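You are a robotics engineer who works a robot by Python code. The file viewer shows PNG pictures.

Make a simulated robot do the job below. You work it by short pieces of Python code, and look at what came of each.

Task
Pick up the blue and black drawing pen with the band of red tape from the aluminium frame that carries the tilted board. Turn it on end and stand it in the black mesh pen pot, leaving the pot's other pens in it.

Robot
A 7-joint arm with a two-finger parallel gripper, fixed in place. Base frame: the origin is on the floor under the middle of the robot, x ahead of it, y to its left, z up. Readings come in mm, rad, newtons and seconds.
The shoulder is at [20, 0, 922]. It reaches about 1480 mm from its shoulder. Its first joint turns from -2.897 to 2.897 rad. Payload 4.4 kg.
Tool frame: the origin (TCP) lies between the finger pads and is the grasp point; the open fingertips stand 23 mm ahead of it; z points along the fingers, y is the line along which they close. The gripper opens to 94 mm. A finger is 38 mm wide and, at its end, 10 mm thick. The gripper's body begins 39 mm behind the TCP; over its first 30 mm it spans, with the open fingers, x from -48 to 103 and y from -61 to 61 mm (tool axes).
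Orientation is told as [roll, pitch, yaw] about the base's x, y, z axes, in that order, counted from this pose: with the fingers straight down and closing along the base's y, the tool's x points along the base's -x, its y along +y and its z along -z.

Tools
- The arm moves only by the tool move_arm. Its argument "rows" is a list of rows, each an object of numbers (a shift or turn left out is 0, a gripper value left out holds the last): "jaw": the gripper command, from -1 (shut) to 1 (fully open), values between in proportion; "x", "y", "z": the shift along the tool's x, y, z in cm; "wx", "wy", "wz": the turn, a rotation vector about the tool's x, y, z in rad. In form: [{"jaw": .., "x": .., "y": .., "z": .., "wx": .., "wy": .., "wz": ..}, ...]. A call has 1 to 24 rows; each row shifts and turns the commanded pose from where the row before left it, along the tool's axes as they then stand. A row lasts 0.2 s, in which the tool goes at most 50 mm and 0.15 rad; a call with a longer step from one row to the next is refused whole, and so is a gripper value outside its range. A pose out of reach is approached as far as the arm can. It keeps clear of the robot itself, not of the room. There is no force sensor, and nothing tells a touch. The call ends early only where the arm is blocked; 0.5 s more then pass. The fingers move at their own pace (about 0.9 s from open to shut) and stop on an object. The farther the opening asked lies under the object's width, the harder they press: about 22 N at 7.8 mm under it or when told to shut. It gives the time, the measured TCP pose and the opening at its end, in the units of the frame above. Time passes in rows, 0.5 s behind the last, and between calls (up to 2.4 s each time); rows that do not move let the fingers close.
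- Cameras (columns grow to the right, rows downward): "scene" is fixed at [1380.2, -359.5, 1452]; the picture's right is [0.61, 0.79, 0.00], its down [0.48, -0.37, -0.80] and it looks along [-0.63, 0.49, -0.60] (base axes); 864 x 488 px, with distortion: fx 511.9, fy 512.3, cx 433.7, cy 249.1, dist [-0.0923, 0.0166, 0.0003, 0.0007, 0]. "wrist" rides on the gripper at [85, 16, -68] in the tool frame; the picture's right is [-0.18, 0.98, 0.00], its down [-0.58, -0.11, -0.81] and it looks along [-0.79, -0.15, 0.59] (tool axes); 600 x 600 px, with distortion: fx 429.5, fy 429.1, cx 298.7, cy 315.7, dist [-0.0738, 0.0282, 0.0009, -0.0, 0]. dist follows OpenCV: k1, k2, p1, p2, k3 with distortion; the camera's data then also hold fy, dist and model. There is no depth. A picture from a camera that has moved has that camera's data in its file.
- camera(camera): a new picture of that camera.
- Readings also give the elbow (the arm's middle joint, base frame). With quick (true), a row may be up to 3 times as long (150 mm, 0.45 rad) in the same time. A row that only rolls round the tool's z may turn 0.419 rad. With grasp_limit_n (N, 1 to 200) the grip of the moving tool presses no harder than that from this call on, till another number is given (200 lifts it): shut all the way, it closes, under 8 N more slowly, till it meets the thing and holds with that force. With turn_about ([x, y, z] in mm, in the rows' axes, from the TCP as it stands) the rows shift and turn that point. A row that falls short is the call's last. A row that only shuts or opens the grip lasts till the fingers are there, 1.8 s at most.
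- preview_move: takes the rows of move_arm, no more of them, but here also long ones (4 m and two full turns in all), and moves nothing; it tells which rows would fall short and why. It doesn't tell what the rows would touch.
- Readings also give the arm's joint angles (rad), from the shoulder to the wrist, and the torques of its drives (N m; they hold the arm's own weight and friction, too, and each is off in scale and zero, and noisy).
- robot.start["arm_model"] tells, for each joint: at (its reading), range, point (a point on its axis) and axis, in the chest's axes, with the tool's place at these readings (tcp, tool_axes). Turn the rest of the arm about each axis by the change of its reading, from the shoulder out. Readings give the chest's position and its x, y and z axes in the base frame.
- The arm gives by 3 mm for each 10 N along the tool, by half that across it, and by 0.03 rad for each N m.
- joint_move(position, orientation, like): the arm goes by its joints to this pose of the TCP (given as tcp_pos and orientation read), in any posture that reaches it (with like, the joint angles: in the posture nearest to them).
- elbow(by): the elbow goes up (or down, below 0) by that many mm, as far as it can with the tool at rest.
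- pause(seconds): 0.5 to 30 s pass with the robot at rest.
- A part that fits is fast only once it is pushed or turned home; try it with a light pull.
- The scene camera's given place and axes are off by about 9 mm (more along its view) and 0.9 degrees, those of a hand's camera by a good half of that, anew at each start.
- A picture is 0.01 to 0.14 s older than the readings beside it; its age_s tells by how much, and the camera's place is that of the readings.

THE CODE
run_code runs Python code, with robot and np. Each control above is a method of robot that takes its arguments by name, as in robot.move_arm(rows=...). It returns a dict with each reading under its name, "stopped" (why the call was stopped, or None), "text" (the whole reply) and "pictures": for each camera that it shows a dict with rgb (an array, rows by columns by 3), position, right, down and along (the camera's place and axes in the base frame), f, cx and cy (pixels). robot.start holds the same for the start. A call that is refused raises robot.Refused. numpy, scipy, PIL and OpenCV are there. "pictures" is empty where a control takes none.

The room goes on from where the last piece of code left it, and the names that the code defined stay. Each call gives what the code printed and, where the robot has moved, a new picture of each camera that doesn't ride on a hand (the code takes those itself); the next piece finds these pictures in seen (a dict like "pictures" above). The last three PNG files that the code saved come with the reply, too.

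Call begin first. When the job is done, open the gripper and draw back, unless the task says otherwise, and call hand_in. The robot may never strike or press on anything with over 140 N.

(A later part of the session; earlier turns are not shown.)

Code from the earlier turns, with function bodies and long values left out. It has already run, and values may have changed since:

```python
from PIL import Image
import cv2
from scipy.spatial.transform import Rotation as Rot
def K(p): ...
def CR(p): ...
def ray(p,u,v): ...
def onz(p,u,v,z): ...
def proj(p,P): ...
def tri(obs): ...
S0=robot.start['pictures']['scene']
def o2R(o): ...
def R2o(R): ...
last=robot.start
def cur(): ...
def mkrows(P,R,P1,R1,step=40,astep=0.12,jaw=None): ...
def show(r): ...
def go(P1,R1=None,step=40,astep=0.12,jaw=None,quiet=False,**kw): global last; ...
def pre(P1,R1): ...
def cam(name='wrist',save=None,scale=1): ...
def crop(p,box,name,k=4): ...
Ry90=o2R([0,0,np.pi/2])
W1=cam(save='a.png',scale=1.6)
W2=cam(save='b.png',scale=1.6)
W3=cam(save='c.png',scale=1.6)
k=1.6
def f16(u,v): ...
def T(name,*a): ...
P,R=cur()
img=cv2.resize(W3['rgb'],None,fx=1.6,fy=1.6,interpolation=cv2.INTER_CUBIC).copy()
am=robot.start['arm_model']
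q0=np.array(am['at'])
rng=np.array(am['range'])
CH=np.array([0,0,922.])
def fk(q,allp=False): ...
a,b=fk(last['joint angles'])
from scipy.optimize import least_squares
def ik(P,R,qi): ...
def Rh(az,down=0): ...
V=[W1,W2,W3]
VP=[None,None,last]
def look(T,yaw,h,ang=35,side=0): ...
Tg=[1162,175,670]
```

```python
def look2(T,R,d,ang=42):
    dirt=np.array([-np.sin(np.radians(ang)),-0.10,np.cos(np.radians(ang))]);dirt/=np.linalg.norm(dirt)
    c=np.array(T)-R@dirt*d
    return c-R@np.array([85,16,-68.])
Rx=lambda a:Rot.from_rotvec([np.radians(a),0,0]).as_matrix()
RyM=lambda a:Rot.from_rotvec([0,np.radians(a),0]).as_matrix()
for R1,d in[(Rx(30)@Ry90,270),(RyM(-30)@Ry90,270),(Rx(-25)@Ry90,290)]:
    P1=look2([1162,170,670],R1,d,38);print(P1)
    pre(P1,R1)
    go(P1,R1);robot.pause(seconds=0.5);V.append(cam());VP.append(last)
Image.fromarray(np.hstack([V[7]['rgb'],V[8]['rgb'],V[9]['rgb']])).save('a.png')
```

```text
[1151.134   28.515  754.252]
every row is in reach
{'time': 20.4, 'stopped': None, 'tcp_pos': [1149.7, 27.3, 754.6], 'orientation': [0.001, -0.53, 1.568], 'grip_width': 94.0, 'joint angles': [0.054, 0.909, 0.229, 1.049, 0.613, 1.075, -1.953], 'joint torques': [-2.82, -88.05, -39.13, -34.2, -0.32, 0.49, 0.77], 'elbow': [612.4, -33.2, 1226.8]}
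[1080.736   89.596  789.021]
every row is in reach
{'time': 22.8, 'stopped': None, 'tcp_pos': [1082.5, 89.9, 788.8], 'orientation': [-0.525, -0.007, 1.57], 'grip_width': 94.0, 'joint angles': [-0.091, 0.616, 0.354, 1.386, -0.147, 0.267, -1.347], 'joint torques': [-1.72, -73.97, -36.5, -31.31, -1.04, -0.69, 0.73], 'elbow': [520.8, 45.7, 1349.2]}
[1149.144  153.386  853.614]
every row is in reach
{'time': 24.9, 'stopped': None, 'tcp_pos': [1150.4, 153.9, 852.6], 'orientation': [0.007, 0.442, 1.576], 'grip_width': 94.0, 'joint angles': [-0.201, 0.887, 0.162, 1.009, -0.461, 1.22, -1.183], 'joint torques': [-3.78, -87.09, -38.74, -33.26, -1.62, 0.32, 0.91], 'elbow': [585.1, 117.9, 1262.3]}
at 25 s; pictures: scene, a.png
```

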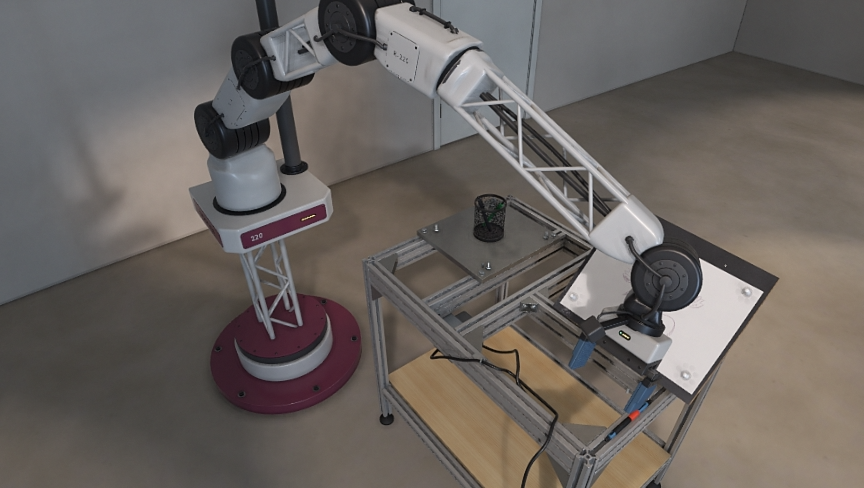

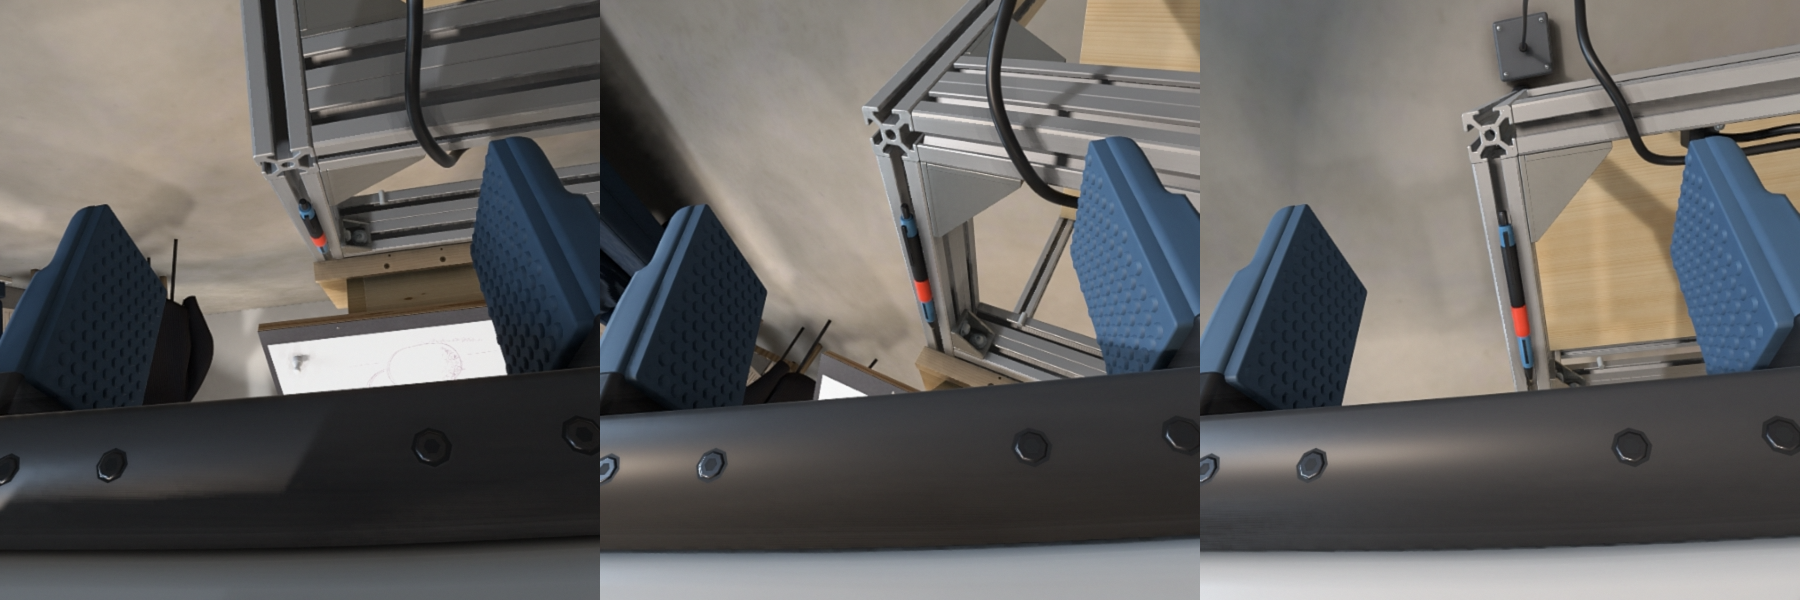

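```python
from PIL import ImageDraw
def sheet(X,views,name,r=24,k=6,cols=5):
    n=len(views);rows=(n+cols-1)//cols;sz=2*r*k
    S=Image.new('RGB',(cols*sz,rows*sz));cs=[]
    for i,p in enumerate(views):
        u,v=np.round(proj(p,X)[0]).astype(int);cs.append((u,v))
        if abs(u)>2000 or abs(v)>2000: continue
        t=Image.fromarray(p['rgb']).crop((u-r,v-r,u+r,v+r)).resize((sz,sz),Image.BICUBIC)
        ImageDraw.Draw(t).text((3,3),str(i),fill=(255,255,0))
        S.paste(t,((i%cols)*sz,(i//cols)*sz))
    S.save(name)
    def back(i,x,y): return (cs[i][0]-r+(x-(i%cols)*sz+.5)/k-.5,cs[i][1]-r+(y-(i//cols)*sz+.5)/k-.5)
    return back
bh=sheet([1163,129.6,668.5],V,'a.png')
Xg=T('gus',(W1,*f16(686,128)),(W3,*f16(479,52)));
Xg2=T('gus2',(W1,*f16(568,250)),(W2,*f16(566,231)),(W3,*f16(456,297)))
bw=sheet([1103.5,360.7,683.3],V,'b.png')
bp=sheet([1157,300.7,745.8],V,'c.png')
```

```text
gus [1089.97   147.824  667.577] [0.4, 0.4]
gus2 [1145.356  202.397  667.119] [2.7, 0.8, 1.9]
at 25 s; pictures: a.png, b.png, c.png
```

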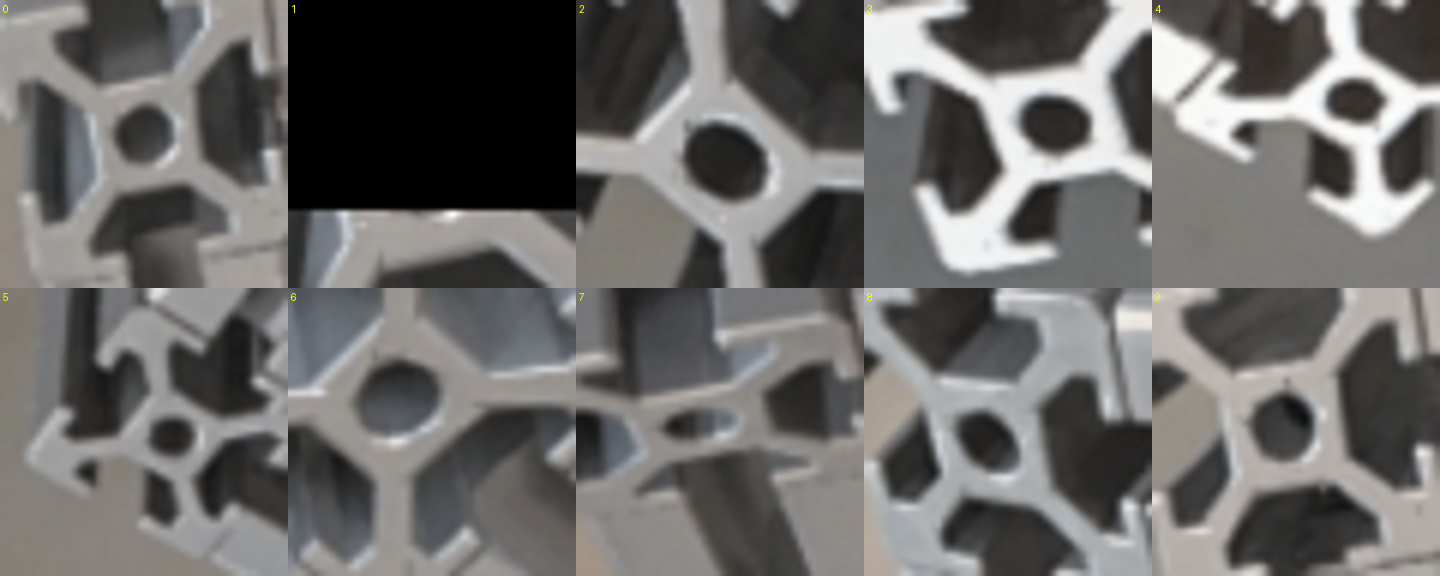

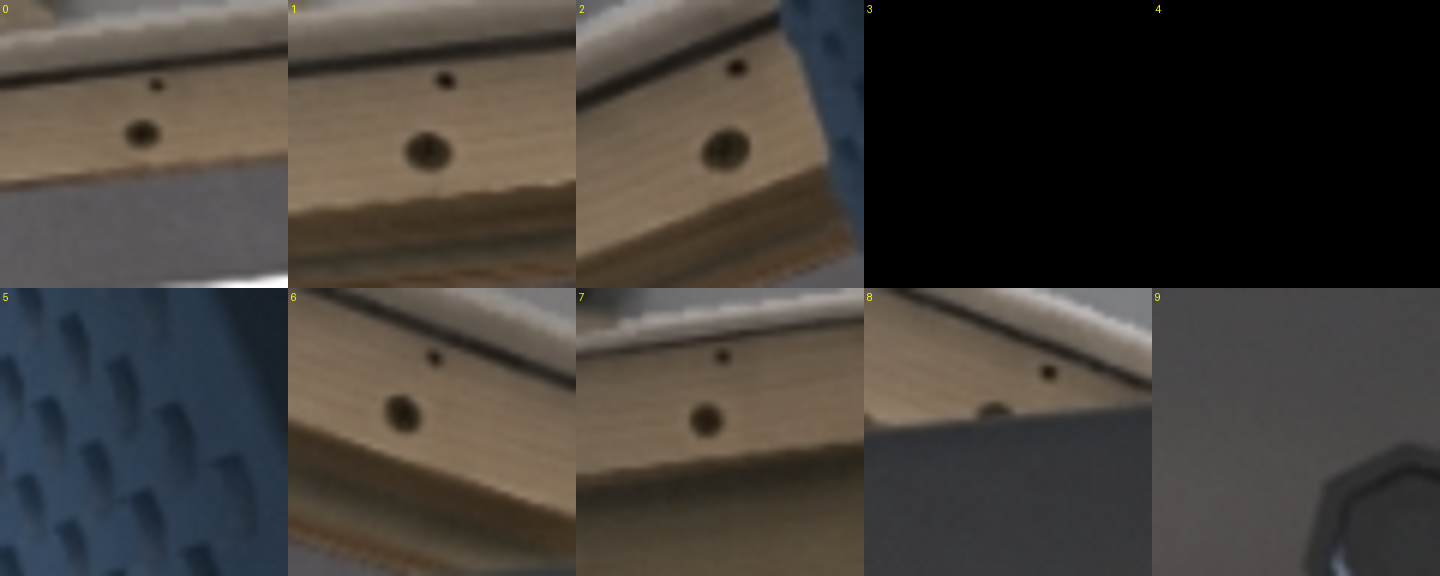

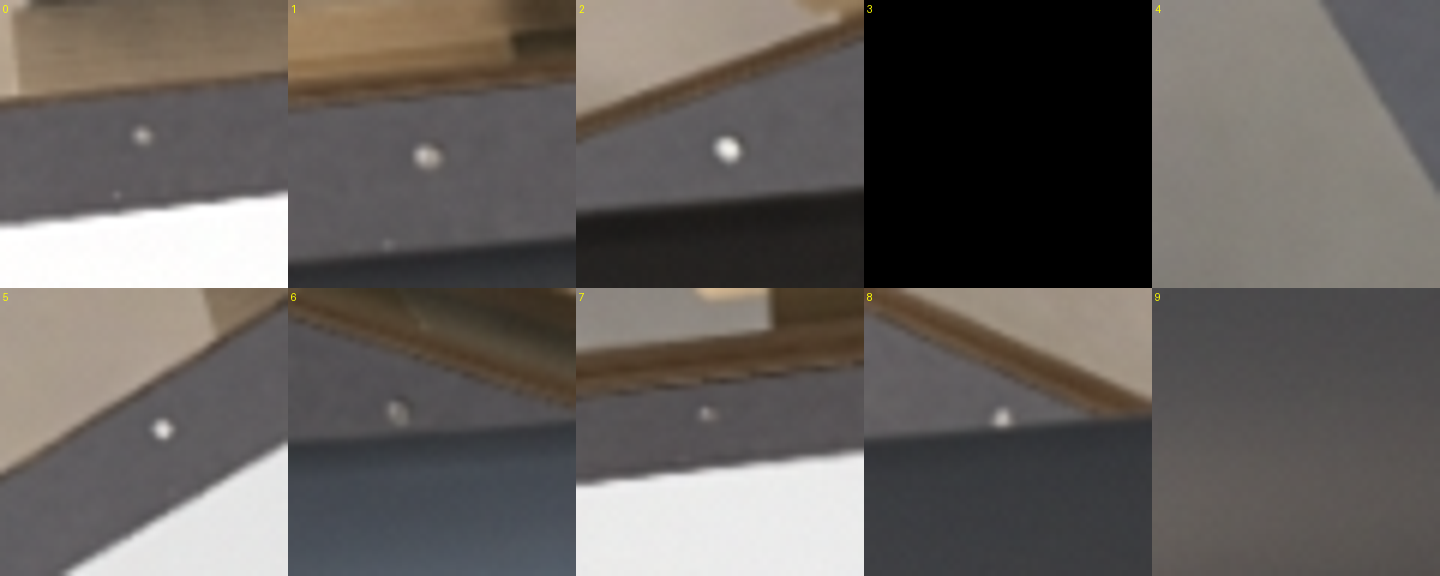

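```python
obs={'hole':{i:bh(i,*xy) for i,xy in {0:(145,134),2:(727,160),3:(1055,124),4:(1355,100),5:(173,437),6:(399,401),7:(700,424),8:(988,442),9:(1284,428)}.items()},
'wood':{i:bw(i,*xy) for i,xy in {0:(142,133),1:(428,151),2:(725,149),6:(402,413),7:(706,420)}.items()},
'wood2':{i:bw(i,*xy) for i,xy in {0:(156,84),1:(445,80),2:(737,67),6:(434,357),7:(722,356),8:(1048,372)}.items()},
'pin':{i:bp(i,*xy) for i,xy in {0:(142,135),1:(428,156),2:(727,149),5:(163,429),6:(398,412),7:(708,413),8:(1002,417)}.items()}}
def redc(p):
    a=p['rgb'].astype(int);m=((a[...,0]>1.9*a[...,1])&(a[...,0]>110)).astype(np.uint8)
    n,l,st,c=cv2.connectedComponentsWithStats(m);j=1+np.argmax(st[1:,4]);return tuple(c[j])
obs['red']={i:redc(V[i]) for i in (0,1,2,4,5,6,7,8,9)}
names=list(obs)
def corr(p,c,d=None):
    q=dict(p);M=CR(p);pos=p['position']+M@c[:3];M=M@Rot.from_rotvec(c[3:6]).as_matrix()
    if d is not None: pos=pos+d[:3];M=Rot.from_rotvec(d[3:]).as_matrix()@M
    q.update(position=pos,right=M[:,0],down=M[:,1],along=M[:,2]);return q
X0=np.array([tri([(V[i],*uv) for i,uv in obs[n].items()])[0] for n in names])
nv=len(V)
def res(x):
    c=x[:6];D=x[6:6+6*nv].reshape(nv,6);X=x[6+6*nv:].reshape(-1,3)
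    vs=[corr(V[i],c,D[i]) for i in range(nv)];r=[c[:3]/4,c[3:]/0.008,(D[:,:3]/0.5).ravel(),(D[:,3:]/0.002).ravel()]
    for j,n in enumerate(names):
        for i,uv in obs[n].items(): r.append((proj(vs[i],X[j])[0]-uv)/(1.0 if n=='red' else 0.4))
    return np.concatenate(r)
s=least_squares(res,np.r_[np.zeros(6+6*nv),X0.ravel()],x_scale='jac')
C=s.x[:6];print(C,s.cost);cov=np.linalg.inv(s.jac.T@s.jac);sd=np.sqrt(np.diag(cov));print(sd[:6])
XS=s.x[6+6*nv:].reshape(-1,3)
for n,x,e in zip(names,XS,sd[6+6*nv:].reshape(-1,3)):print(n,x,e)
print(s.x[6:6+6*nv].reshape(nv,6))
VC=[corr(V[i],C,s.x[6+6*i:12+6*i]) for i in range(nv)]
Mt=np.array([[-.183,-.582,-.792],[.983,-.109,-.147],[-.001,-.806,.592]]);print('shift in tool',Mt@C[:3])
for i in range(2,nv):
    P=np.array(VP[i]['tcp_pos']);R=o2R(VP[i]['orientation']);print(R.T@(V[i]['position']-P),Rot.from_matrix(Mt.T@R.T@CR(V[i])).as_rotvec())
```

```text
[ 0.401  1.608  4.494 -0.007 -0.005  0.   ] 13.970512684976704
[0.823 1.186 1.486 0.003 0.003 0.003]
hole [1165.493  133.981  671.108] [0.379 0.457 0.964]
wood [1107.971  363.452  685.22 ] [0.841 1.344 1.193]
wood2 [1103.945  363.537  674.639] [0.844 1.322 1.191]
pin [1159.94   303.106  747.068] [0.589 0.844 1.1  ]
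red [1164.893  262.423  676.651] [0.51  0.641 1.091]
[[ 0.266  0.172 -0.044  0.    -0.001  0.   ]
 [ 0.32  -0.245 -0.495 -0.002 -0.    -0.001]
 [-0.085  0.021 -0.145 -0.     0.    -0.   ]
 [ 0.247  0.304  0.091  0.001 -0.001  0.001]
 [-0.126 -0.163  0.217 -0.001  0.    -0.001]
 [-0.109 -0.115 -0.022 -0.     0.001 -0.   ]
 [-0.041  0.168  0.123  0.001  0.     0.001]
 [-0.401  0.165  0.284  0.001  0.001  0.002]
 [-0.089 -0.424 -0.094 -0.001  0.    -0.001]
 [ 0.019  0.117  0.087  0.001 -0.     0.   ]]
shift in tool [-4.568 -0.442  1.364]
[ 85.225  16.855 -69.442] [-0. -0.  0.]
[ 86.4    15.062 -68.83 ] [-0.     0.001 -0.001]
[ 84.949  15.293 -67.531] [-0.001  0.    -0.002]
[ 83.183  16.911 -69.586] [-0.001 -0.002  0.001]
[ 85.52   16.99  -67.162] [-0.004 -0.005 -0.   ]
[ 84.751  15.167 -68.07 ] [-0.002 -0.001 -0.002]
[ 84.576  15.713 -69.302] [-0.002  0.001  0.002]
[ 85.492  17.727 -68.061] [-0.001 -0.002 -0.   ]
at 25 s; pictures: none, as the robot has not moved
```

```python
def draw(p,polys,k=2,box=None):
    img=cv2.resize(p['rgb'],None,fx=k,fy=k,interpolation=cv2.INTER_CUBIC).copy()
    for pts,col in polys:
        uv=(proj(p,pts)+.5)*k-.5
        cv2.polylines(img,[(uv*16).round().astype(np.int32)],False,col,1,cv2.LINE_AA,4)
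    if box: img=img[box[1]*k:box[3]*k,box[0]*k:box[2]*k]
    return img
def line(a,b,n=12): return np.linspace(a,b,n)
b_=T('button',(VC[0],*f16(529,218)),(VC[1],250+250/4,430/4),(VC[2],100+520/4,60+468/4))
t_=T('tip',(VC[1],250+377/4,1176/4),(VC[2],100+1072/4,60+957/4))
T('boardcorner',(VC[0],*f16(442,497)),(VC[1],*f16(383,598)),(VC[7],258,325),(VC[5],393,343))
zr=671.1;xr=1165.4
polys=[(line([xr+dx,149,zr],[xr+dx,350,zr]),(255,255,0)) for dx in(-15,15)]+[(line([xr,180,675.5],[xr,316,675.5]),(0,255,0))]
P=np.array(VP[2]['tcp_pos']);R=o2R(VP[2]['orientation'])
fp=[([P+R@np.array(q) for q in [(19,sy,-20),(19,sy,23),(-19,sy,23),(-19,sy,-20)]],(255,255,0)) for sy in(-47,47)]
Image.fromarray(draw(VC[2],polys+fp)).save('a.png')
Image.fromarray(np.hstack([draw(VC[1],polys,3,(240,0,400,340)),draw(VC[6],polys,3,(140,40,440,380))])).save('b.png')
Image.fromarray(draw(VC[3],polys,4,(200,110,600,240))).save('c.png')
```

```text
button [1164.664  180.779  675.04 ] [0.3, 0.2, 0.4]
tip [1164.949  317.852  675.996] [0.1, 0.1]
boardcorner [1232.313  302.455  739.143] [0.6, 1.6, 2.1, 2.1]
at 25 s; pictures: a.png, b.png, c.png
```

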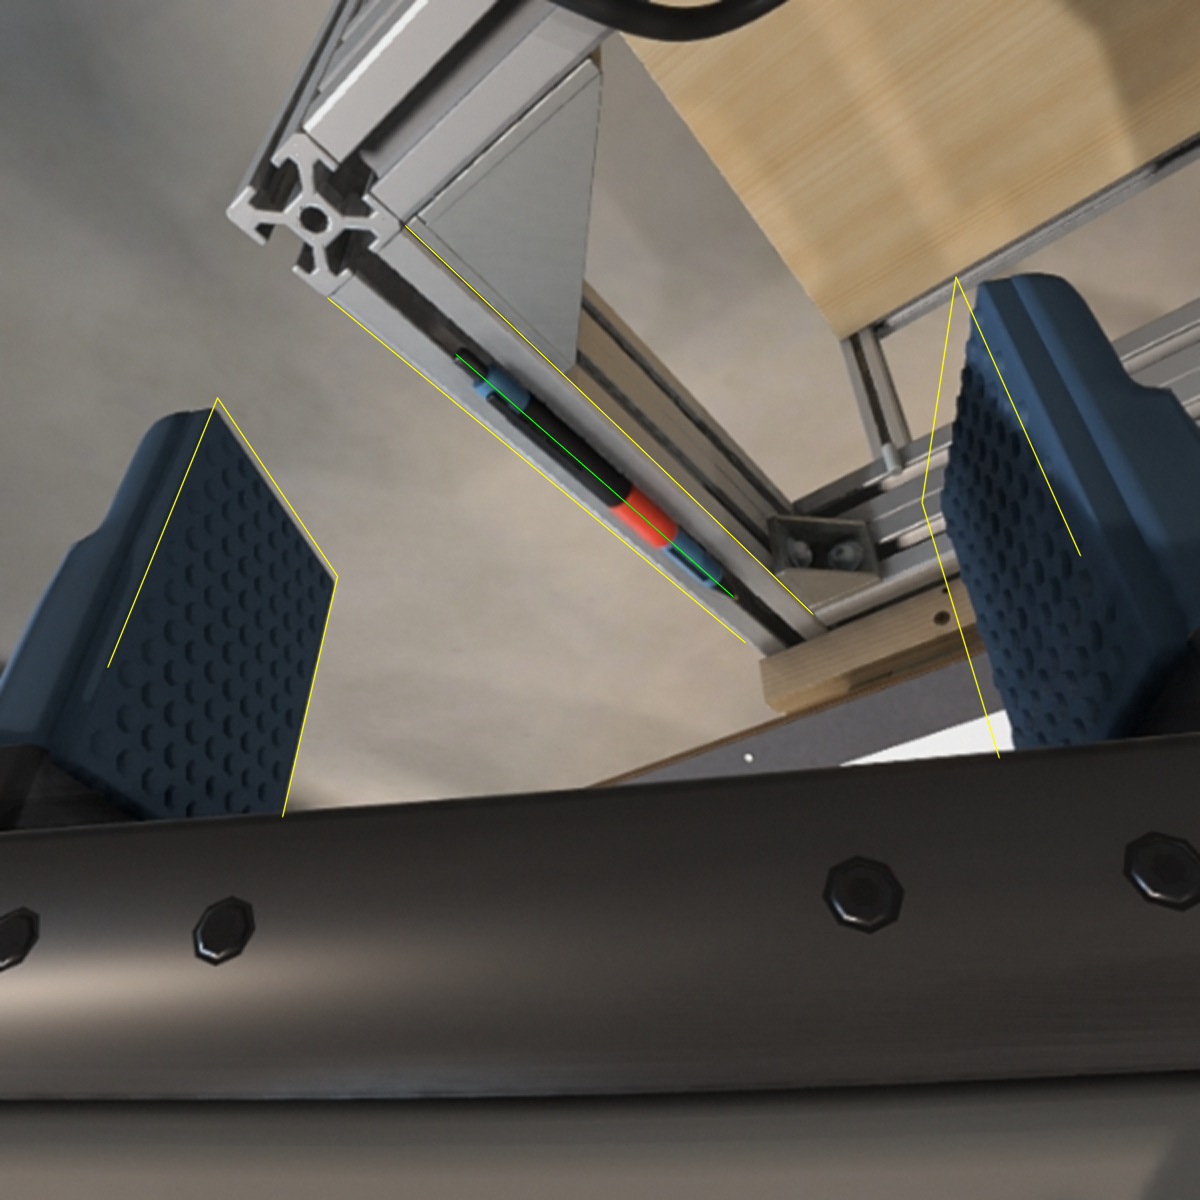

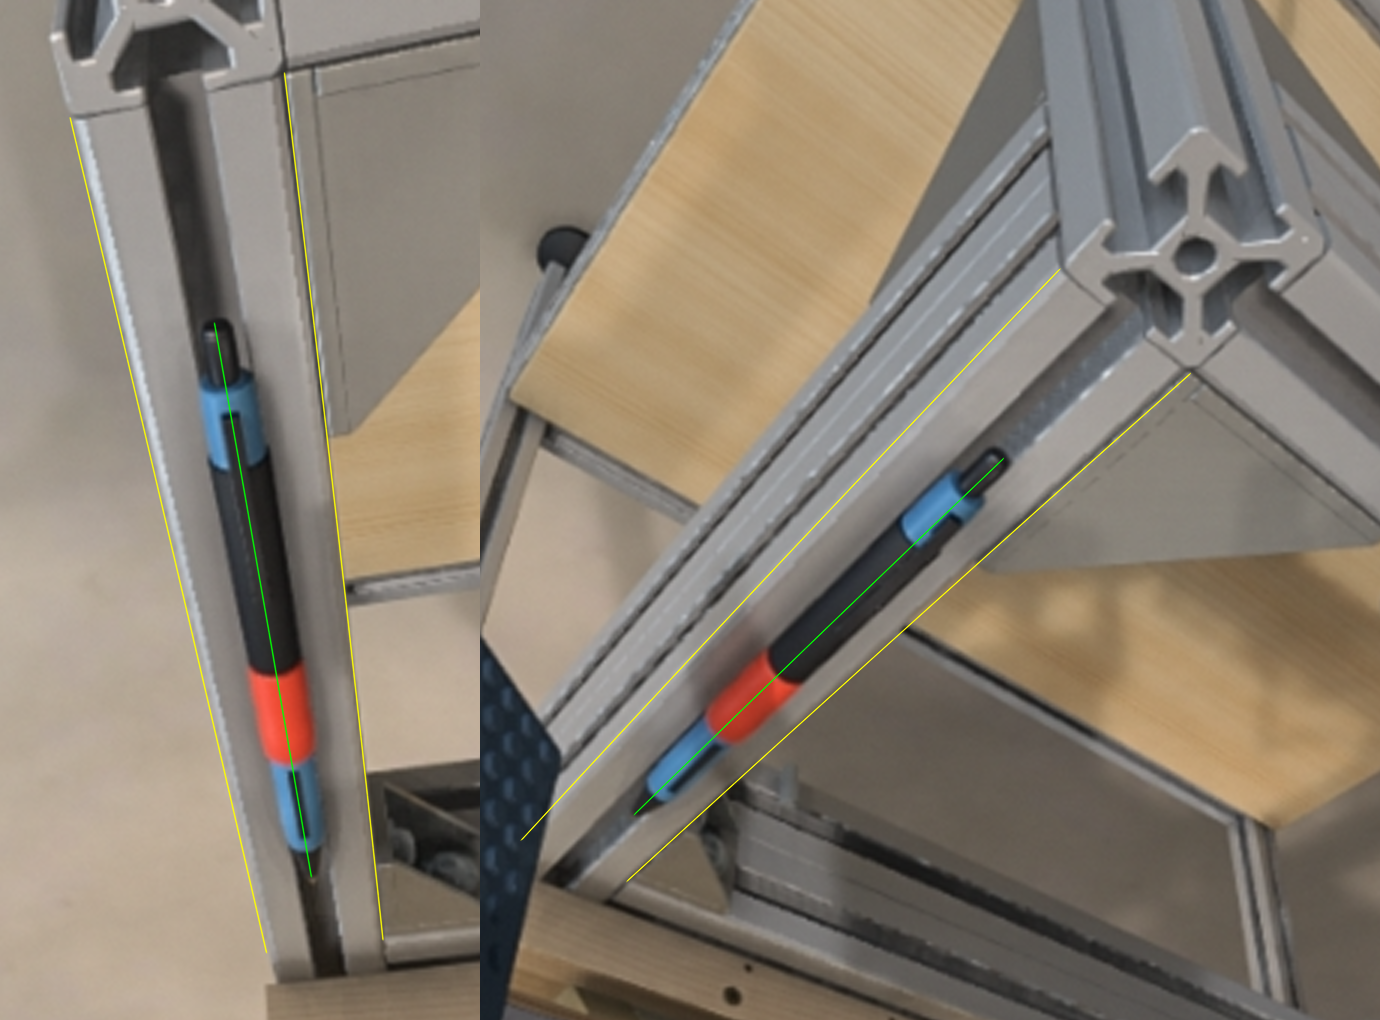

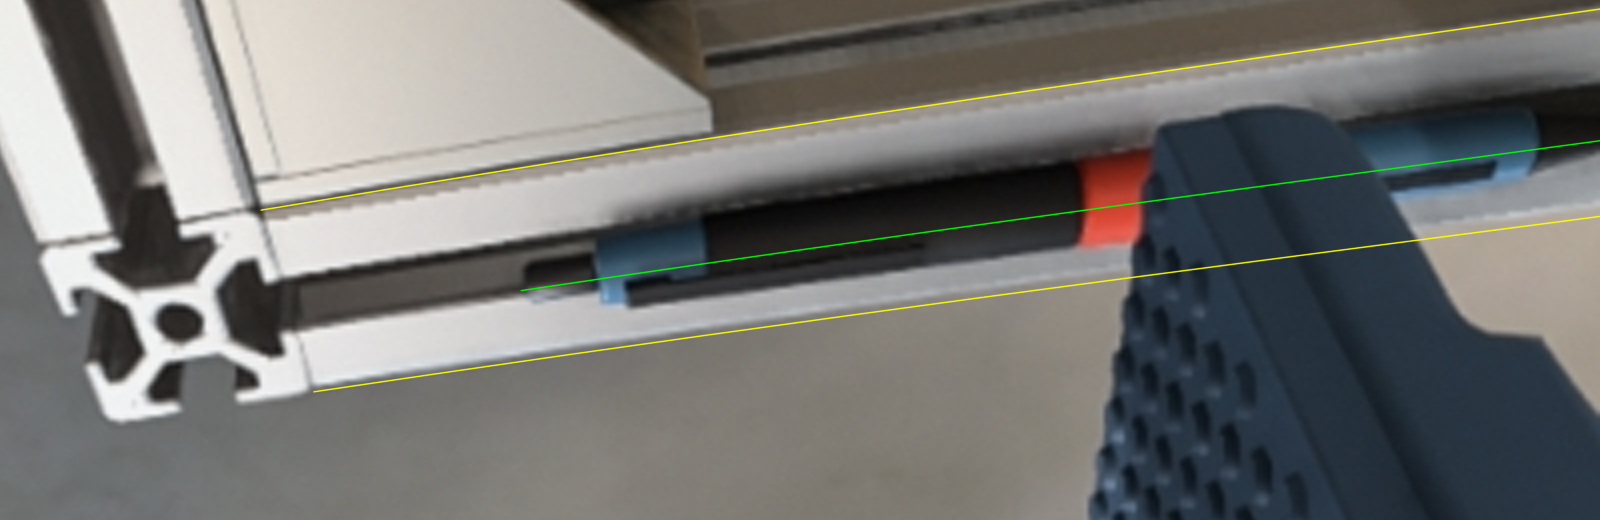

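```python
go([900,100,930],Ry90,quiet=True)
PV=[]
for yaw,h,ang in[(90,260,30),(30,240,30)]:
    P1,R1=look([600,425,730],yaw,h,ang,16);print(P1)
    go(P1,R1);robot.pause(seconds=0.5);PV.append(corr(cam(),C))
Image.fromarray(PV[0]['rgb']).resize((1200,1200),Image.LANCZOS).save('a.png')
Image.fromarray(PV[1]['rgb']).resize((1200,1200),Image.LANCZOS).save('b.png')
```

```text
[600.    359.889 922.   ]
{'time': 30.0, 'stopped': None, 'tcp_pos': [602.6, 361.6, 925.2], 'orientation': [0.005, -0.004, 1.566], 'grip_width': 94.0, 'joint angles': [-0.552, 0.079, 0.419, 1.909, 0.009, 0.735, -1.021], 'joint torques': [-2.58, -37.36, -27.19, -28.73, -0.92, 0.19, 0.81], 'elbow': [213.3, 118.7, 1531.4]}
[553.612 398.218 902.   ]
{'time': 32.7, 'stopped': None, 'tcp_pos': [553.1, 398.7, 901.1], 'orientation': [-0.003, 0.0, 0.519], 'grip_width': 94.0, 'joint angles': [-0.642, 0.068, 0.449, 1.937, -0.003, 0.688, 0.126], 'joint torques': [-2.14, -38.7, -26.6, -27.49, -0.89, 0.2, 0.69], 'elbow': [204.6, 142.3, 1528.9]}
at 33 s; pictures: scene, a.png, b.png
```

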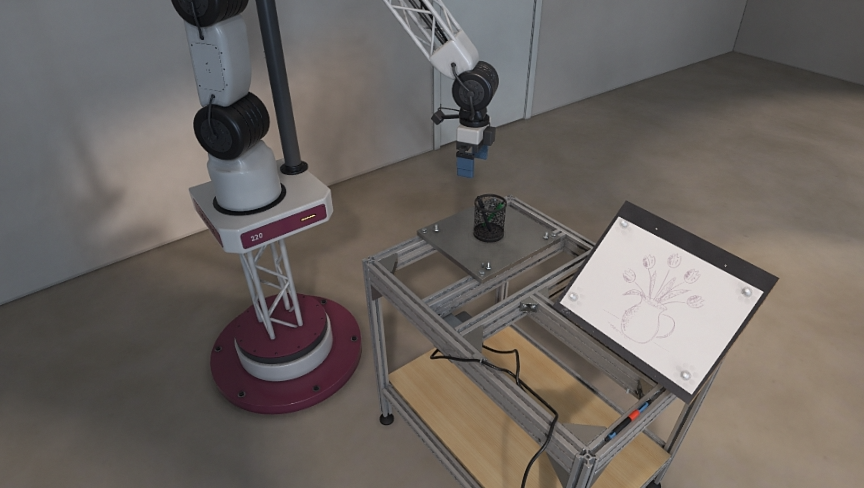

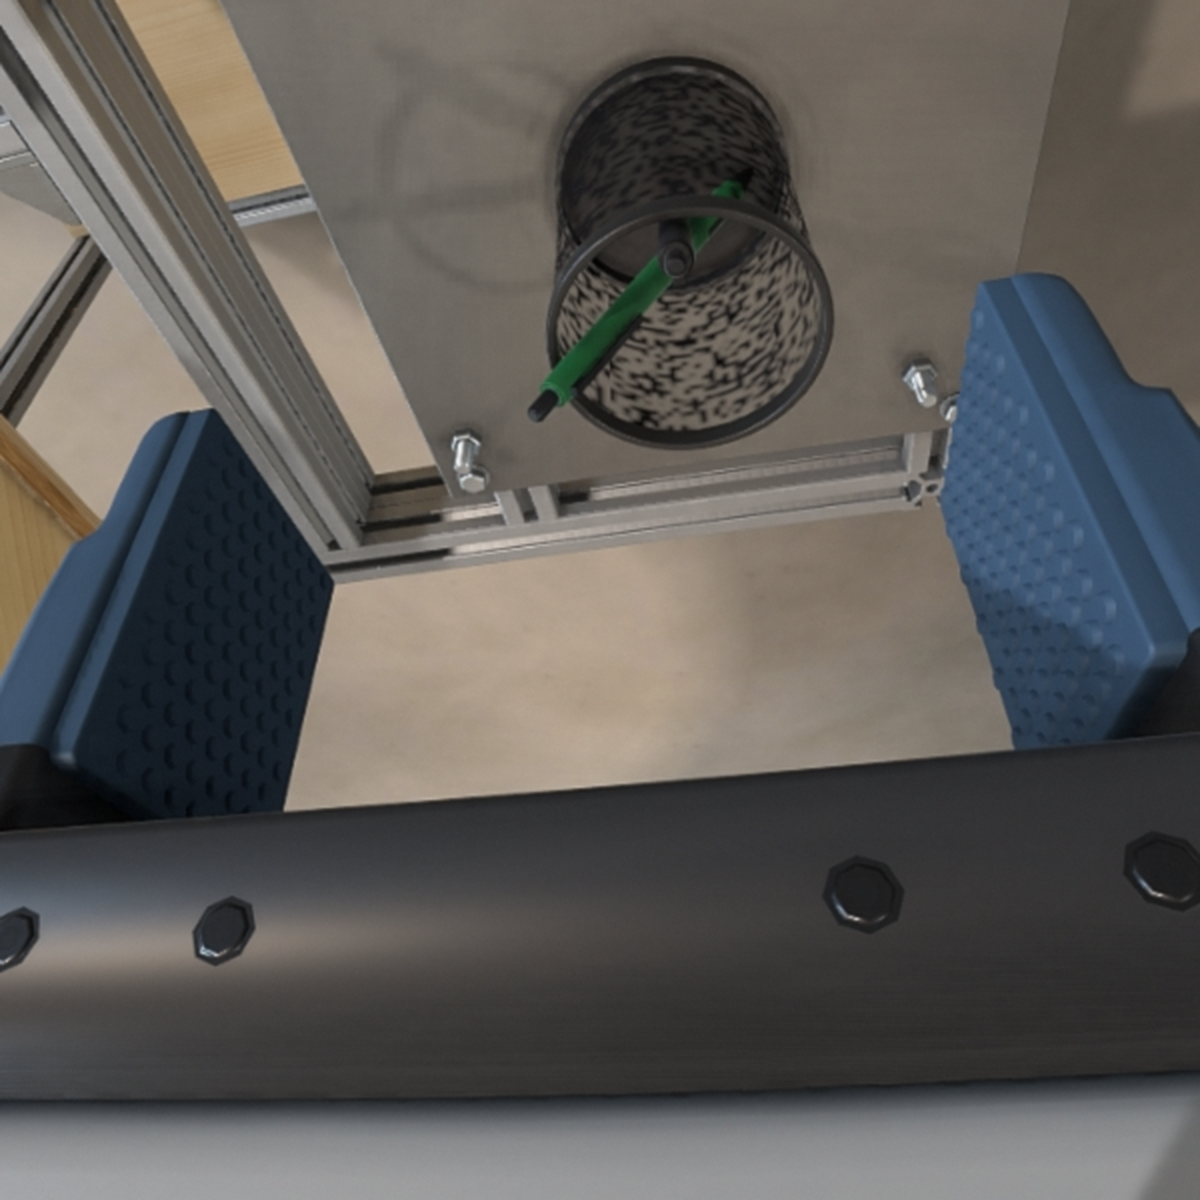

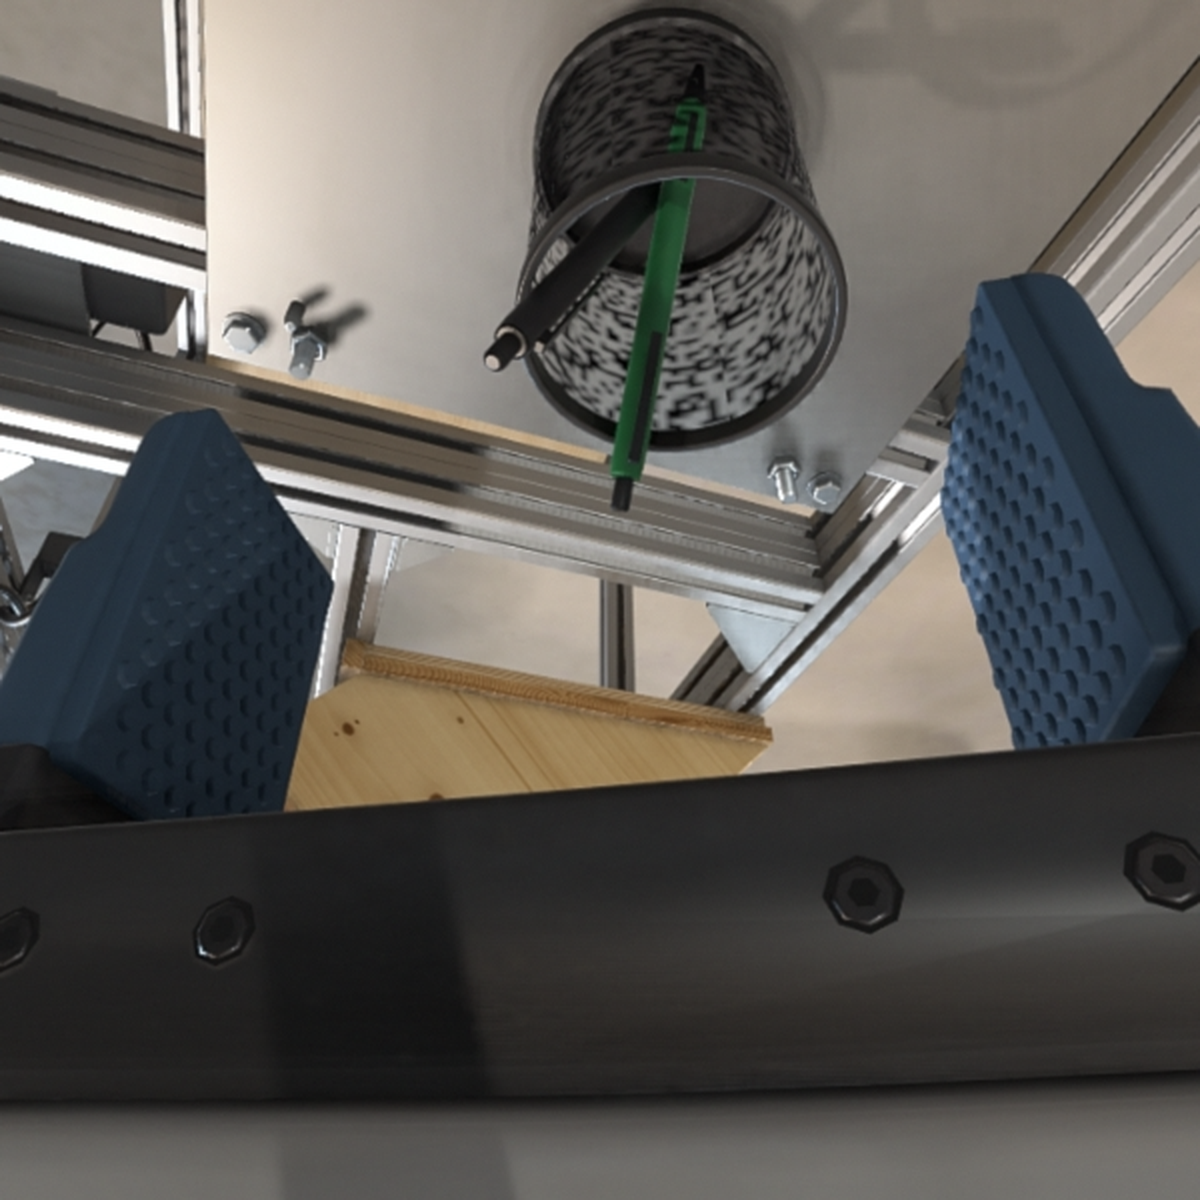

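```python
R1=o2R([0,0,np.radians(30)])@Rot.from_rotvec([0,np.radians(35),0]).as_matrix()
P1=look2([600,425,730],R1,290,36);print(P1,R1[:,2]);pre(P1,R1)
go(P1,R1);robot.pause(seconds=0.5);PV.append(corr(cam(),C))
Image.fromarray(PV[2]['rgb']).resize((1200,1200),Image.LANCZOS).save('a.png')
f2=lambda u,v:((u+.5)/2-.5,(v+.5)/2-.5)
gt=T('green top',(PV[0],*f2(537,414)),(PV[1],*f2(621,507)))
gb=T('green tip',(PV[0],*f2(753,168)),(PV[1],*f2(700,64)))
kt=T('black top',(PV[0],*f2(676,267)),(PV[1],*f2(492,362)))
T('bolt',(PV[0],*f2(475,479)),(PV[1],*f2(824,490)))
```

```text
[615.732 448.928 914.06 ] [-0.497 -0.287 -0.819]
every row is in reach
{'time': 35.3, 'stopped': None, 'tcp_pos': [616.7, 447.6, 912.9], 'orientation': [0.001, 0.608, 0.529], 'grip_width': 94.0, 'joint angles': [-0.63, 0.356, 0.34, 1.665, 0.059, 1.386, 0.073], 'joint torques': [-2.47, -56.32, -30.3, -28.38, -1.1, 0.95, 0.91], 'elbow': [318.0, 217.0, 1467.1]}
green top [635.087 434.133 801.25 ] [0.4, 0.4]
green tip [561.212 433.241 686.033] [0.8, 0.8]
black top [590.334 388.136 814.073] [0.3, 0.3]
bolt [703.2   559.131 687.821] [0.4, 0.4]
at 36 s; pictures: scene, a.png
```

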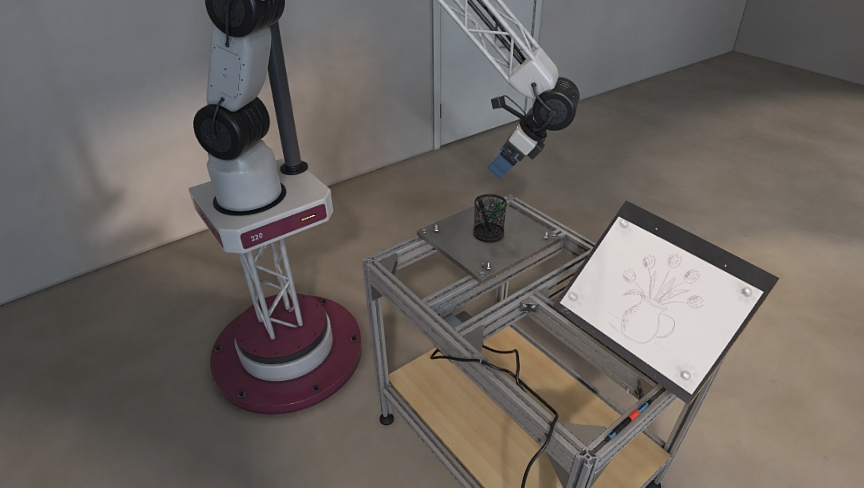

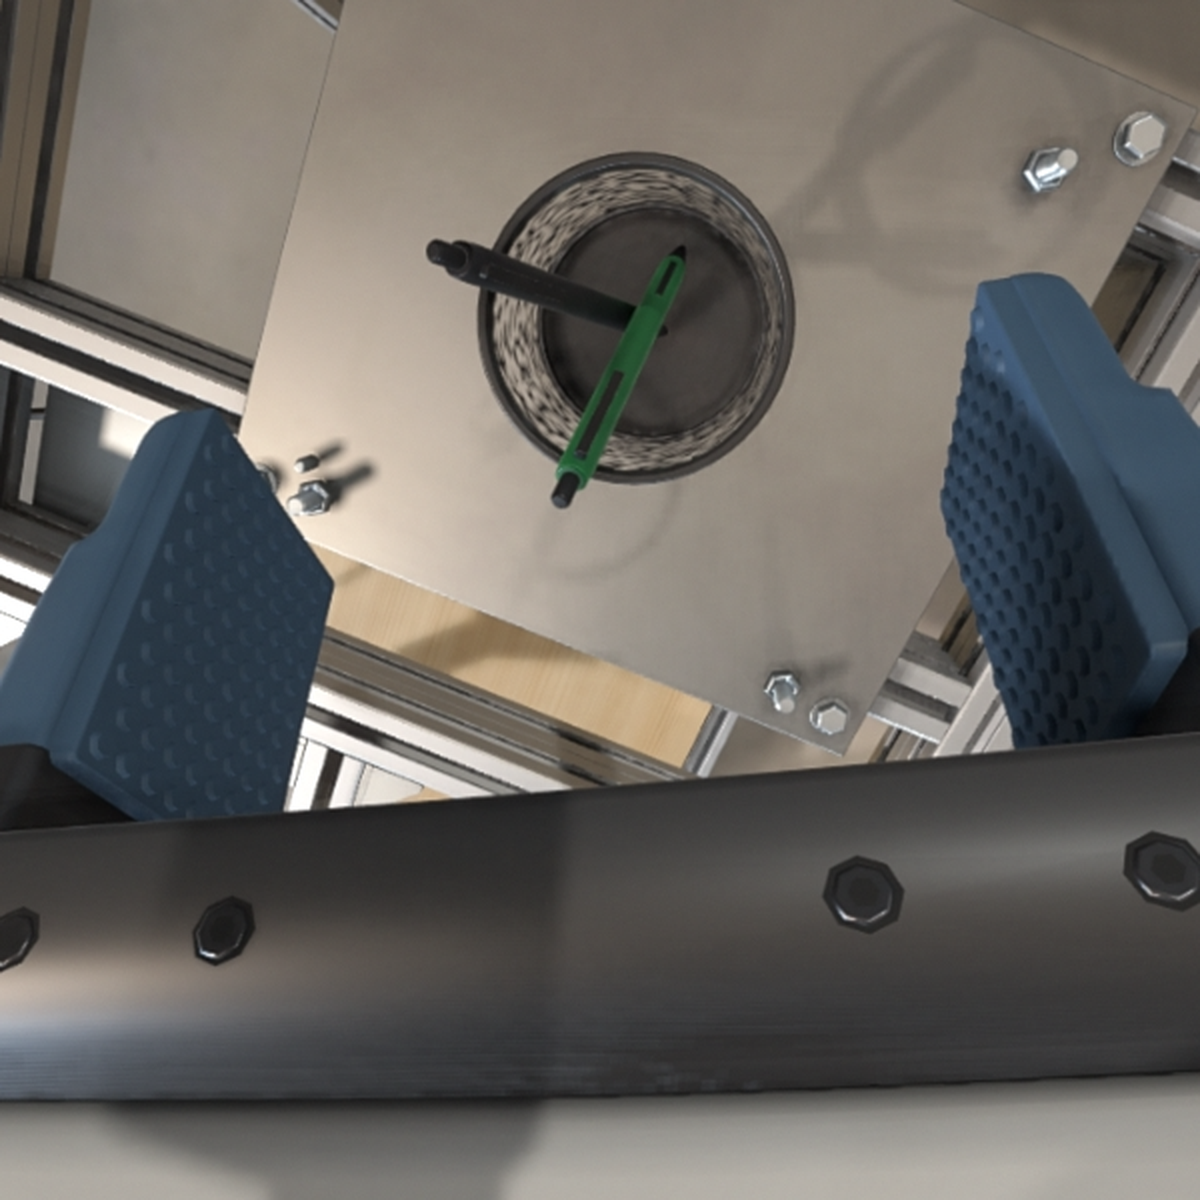

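```python
rim={0:[(547,330),(833,315),(690,449),(690,197),(600,426),(790,405),(590,238)],1:[(847,295),(680,450),(690,153),(560,408),(800,392),(800,195),(560,205)],2:[(477,320),(796,320),(637,152),(640,484),(523,437),(752,203),(752,432)]}
def rr(x):
    return [np.hypot(*(onz(PV[i],*f2(*uv),x[2])[:2]-x[:2]))-x[3] for i in rim for uv in rim[i]]
sr=least_squares(rr,[590,430,780,42]);print(sr.x,np.round(sr.fun,1));POT=sr.x
gt=T('green top',(PV[0],*f2(537,414)),(PV[1],*f2(621,507)),(PV[2],*f2(560,501)))
gb=T('green tip',(PV[0],*f2(753,168)),(PV[1],*f2(700,64)),(PV[2],*f2(683,245)))
kt=T('black top',(PV[0],*f2(676,267)),(PV[1],*f2(492,362)),(PV[2],*f2(432,250)))
kb=onz(PV[2],*f2(668,331),686);print(kb)
T('plate corner',(PV[0],*f2(453,497)),(PV[1],*f2(832,513)),(PV[2],*f2(842,754)))
def circ(c,r,z):
    a=np.linspace(0,2*np.pi,60);return np.c_[c[0]+r*np.cos(a),c[1]+r*np.sin(a),np.full(60,z)]
pp=[(circ(POT,POT[3],POT[2]),(255,255,0)),(circ(POT,POT[3]-1,683),(0,255,255))]
Image.fromarray(np.hstack([draw(PV[i],pp,2,(200,0,450,280)) for i in range(3)])).save('a.png')
T('board top left?',(PV[1],*f2(770,720)),(S0,588,248))
for n,uv in dict(bl=(555,305),tl=(627,201),tr=(778,278),br=(689,402)).items():
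    print(n,[onz(S0,*uv,z).round() for z in (742,850,900,950)])
```

```text
[589.893 433.241 778.649  41.875] [-0.3 -0.4  1.2  1.   0.2 -0.2  0.8  0.1  1.3  0.3 -0.6 -0.8 -0.4 -0.1 -0.6  0.1 -0.1 -0.7 -0.6  0.  -0.1]
green top [634.694 433.709 801.782] [0.4, 0.6, 0.2]
green tip [560.752 433.133 686.647] [0.9, 1.0, 0.8]
black top [590.025 388.035 814.376] [0.3, 0.4, 0.4]
[588.786 439.655 686.   ]
plate corner [718.942 573.776 682.821] [1.0, 0.7, 1.3]
board top left? [820.868 572.784 718.287] [25.4, 25.4]
bl [array([933., 296., 742.]), array([1001.,  197.,  850.]), array([1032.,  150.,  900.]), array([1064.,  104.,  950.])]
tl [array([781., 757., 742.]), array([872., 587., 850.]), array([914., 508., 900.]), array([957., 430., 950.])]
tr [array([1188.,  759.,  742.]), array([1217.,  589.,  850.]), array([1231.,  510.,  900.]), array([1244.,  431.,  950.])]
br [array([1237.,  296.,  742.]), array([1258.,  196.,  850.]), array([1269.,  150.,  900.]), array([1279.,  104.,  950.])]
at 36 s; pictures: a.png
```

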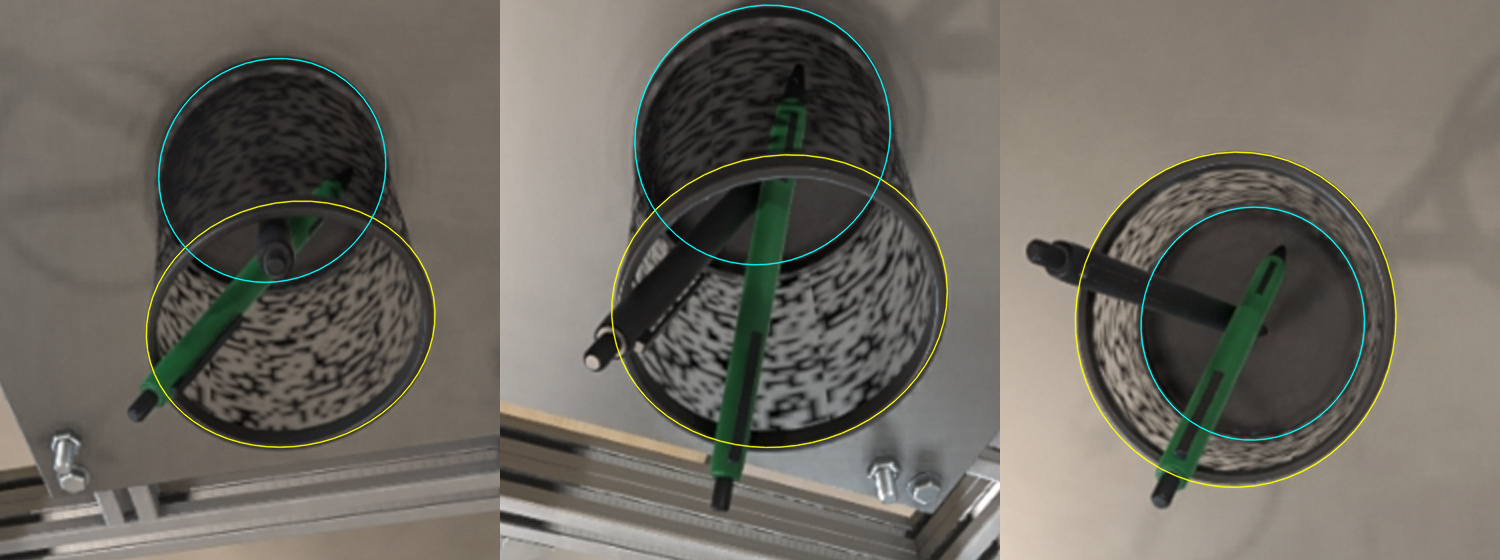

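```python
go([750,230,950],o2R([0,0,1.0]),quiet=True)
go([1165,170,860],Ry90,quiet=True)
go([1165,200,740],Ry90,step=25,jaw=-0.42)
last=robot.pause(seconds=0.6);show(last)
W=corr(cam(),C);P,R=cur();g=last['grip_width']/2
fp=[([P+R@np.array(q) for q in [(19,sy,-20),(19,sy,23),(-19,sy,23),(-19,sy,-20)]],(255,255,0)) for sy in(-g,g)]
Image.fromarray(draw(W,polys+fp)).save('a.png')
```

```text
{'time': 41.7, 'stopped': None, 'tcp_pos': [1164.4, 200.3, 739.0], 'orientation': [-0.006, -0.002, 1.567], 'grip_width': 27.4, 'joint angles': [-0.173, 0.942, 0.243, 0.942, 0.002, 1.011, -1.396], 'joint torques': [-1.14, -87.35, -39.29, -32.99, -0.93, 0.07, 0.73], 'elbow': [615.9, 104.1, 1202.7]}
{'time': 42.3, 'stopped': None, 'tcp_pos': [1164.4, 200.2, 739.2], 'orientation': [-0.006, -0.004, 1.567], 'grip_width': 27.4, 'joint angles': [-0.173, 0.941, 0.243, 0.944, 0.002, 1.009, -1.396], 'joint torques': [-2.15, -88.32, -40.57, -33.01, -1.01, 0.24, 0.75], 'elbow': [615.9, 104.1, 1202.7]}
at 42 s; pictures: scene, a.png
```

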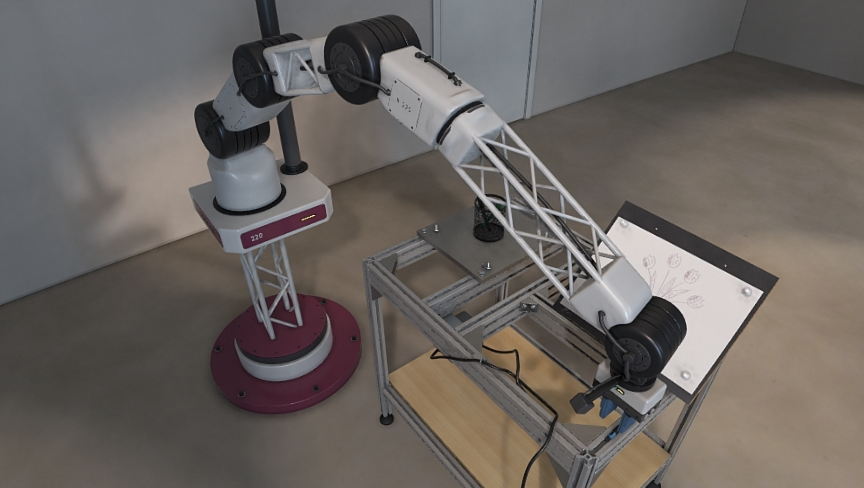

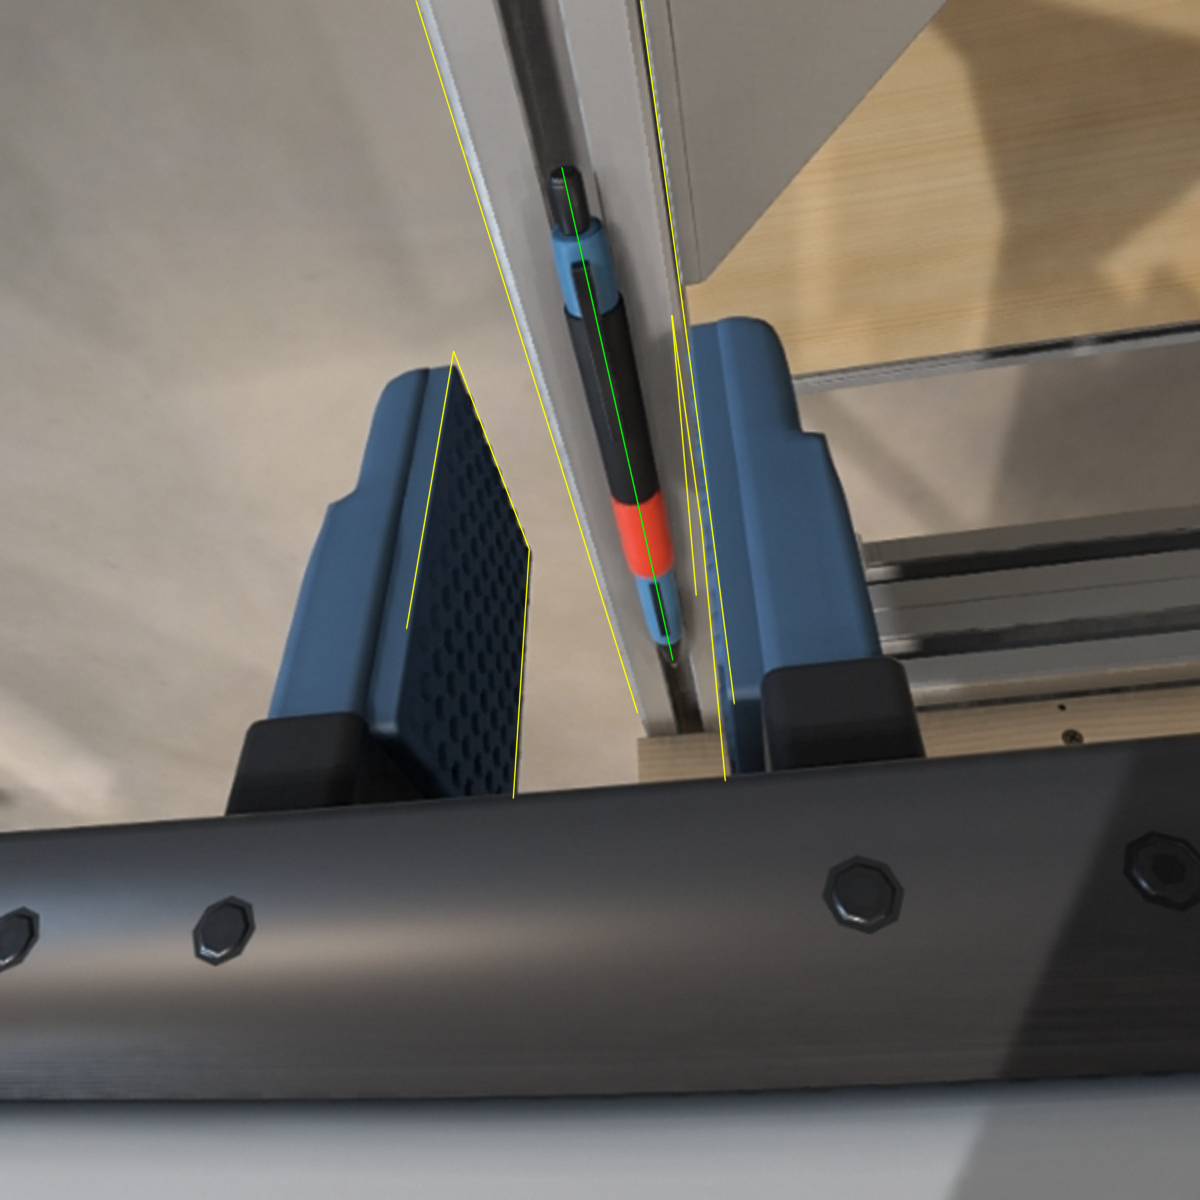

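```python
go([1165.6,201,700],Ry90,step=10,jaw=-0.52)
last=robot.pause(seconds=0.6);show(last)
def view(name='a.png',extra=None,k=2,box=None):
    W=corr(cam(),C);P,R=cur();g=last['grip_width']/2
    fp=[([P+R@np.array(q) for q in [(19,sy,-20),(19,sy,23),(-19,sy,23),(-19,sy,-20)]],(255,255,0)) for sy in(-g,g)]
    Image.fromarray(draw(W,(extra+fp) if extra is not None else [],k,box)).save(name);return W
W=view('a.png',polys,3,(150,0,450,420))
Image.fromarray(draw(W,[],3,(150,0,450,420))).save('b.png')
```

```text
{'time': 43.5, 'stopped': None, 'tcp_pos': [1165.4, 200.8, 700.1], 'orientation': [0.002, 0.004, 1.577], 'grip_width': 22.4, 'joint angles': [-0.175, 0.977, 0.25, 0.925, -0.005, 0.991, -1.4], 'joint torques': [-3.4, -90.8, -40.96, -32.47, -1.07, -0.1, 0.79], 'elbow': [625.6, 105.3, 1178.2]}
{'time': 44.1, 'stopped': None, 'tcp_pos': [1165.3, 200.8, 700.0], 'orientation': [0.002, 0.004, 1.577], 'grip_width': 22.4, 'joint angles': [-0.175, 0.977, 0.25, 0.925, -0.005, 0.991, -1.4], 'joint torques': [-1.83, -90.24, -39.56, -34.14, -1.06, 0.23, 0.83], 'elbow': [626.4, 105.8, 1182.1]}
at 44 s; pictures: scene, a.png, b.png
```

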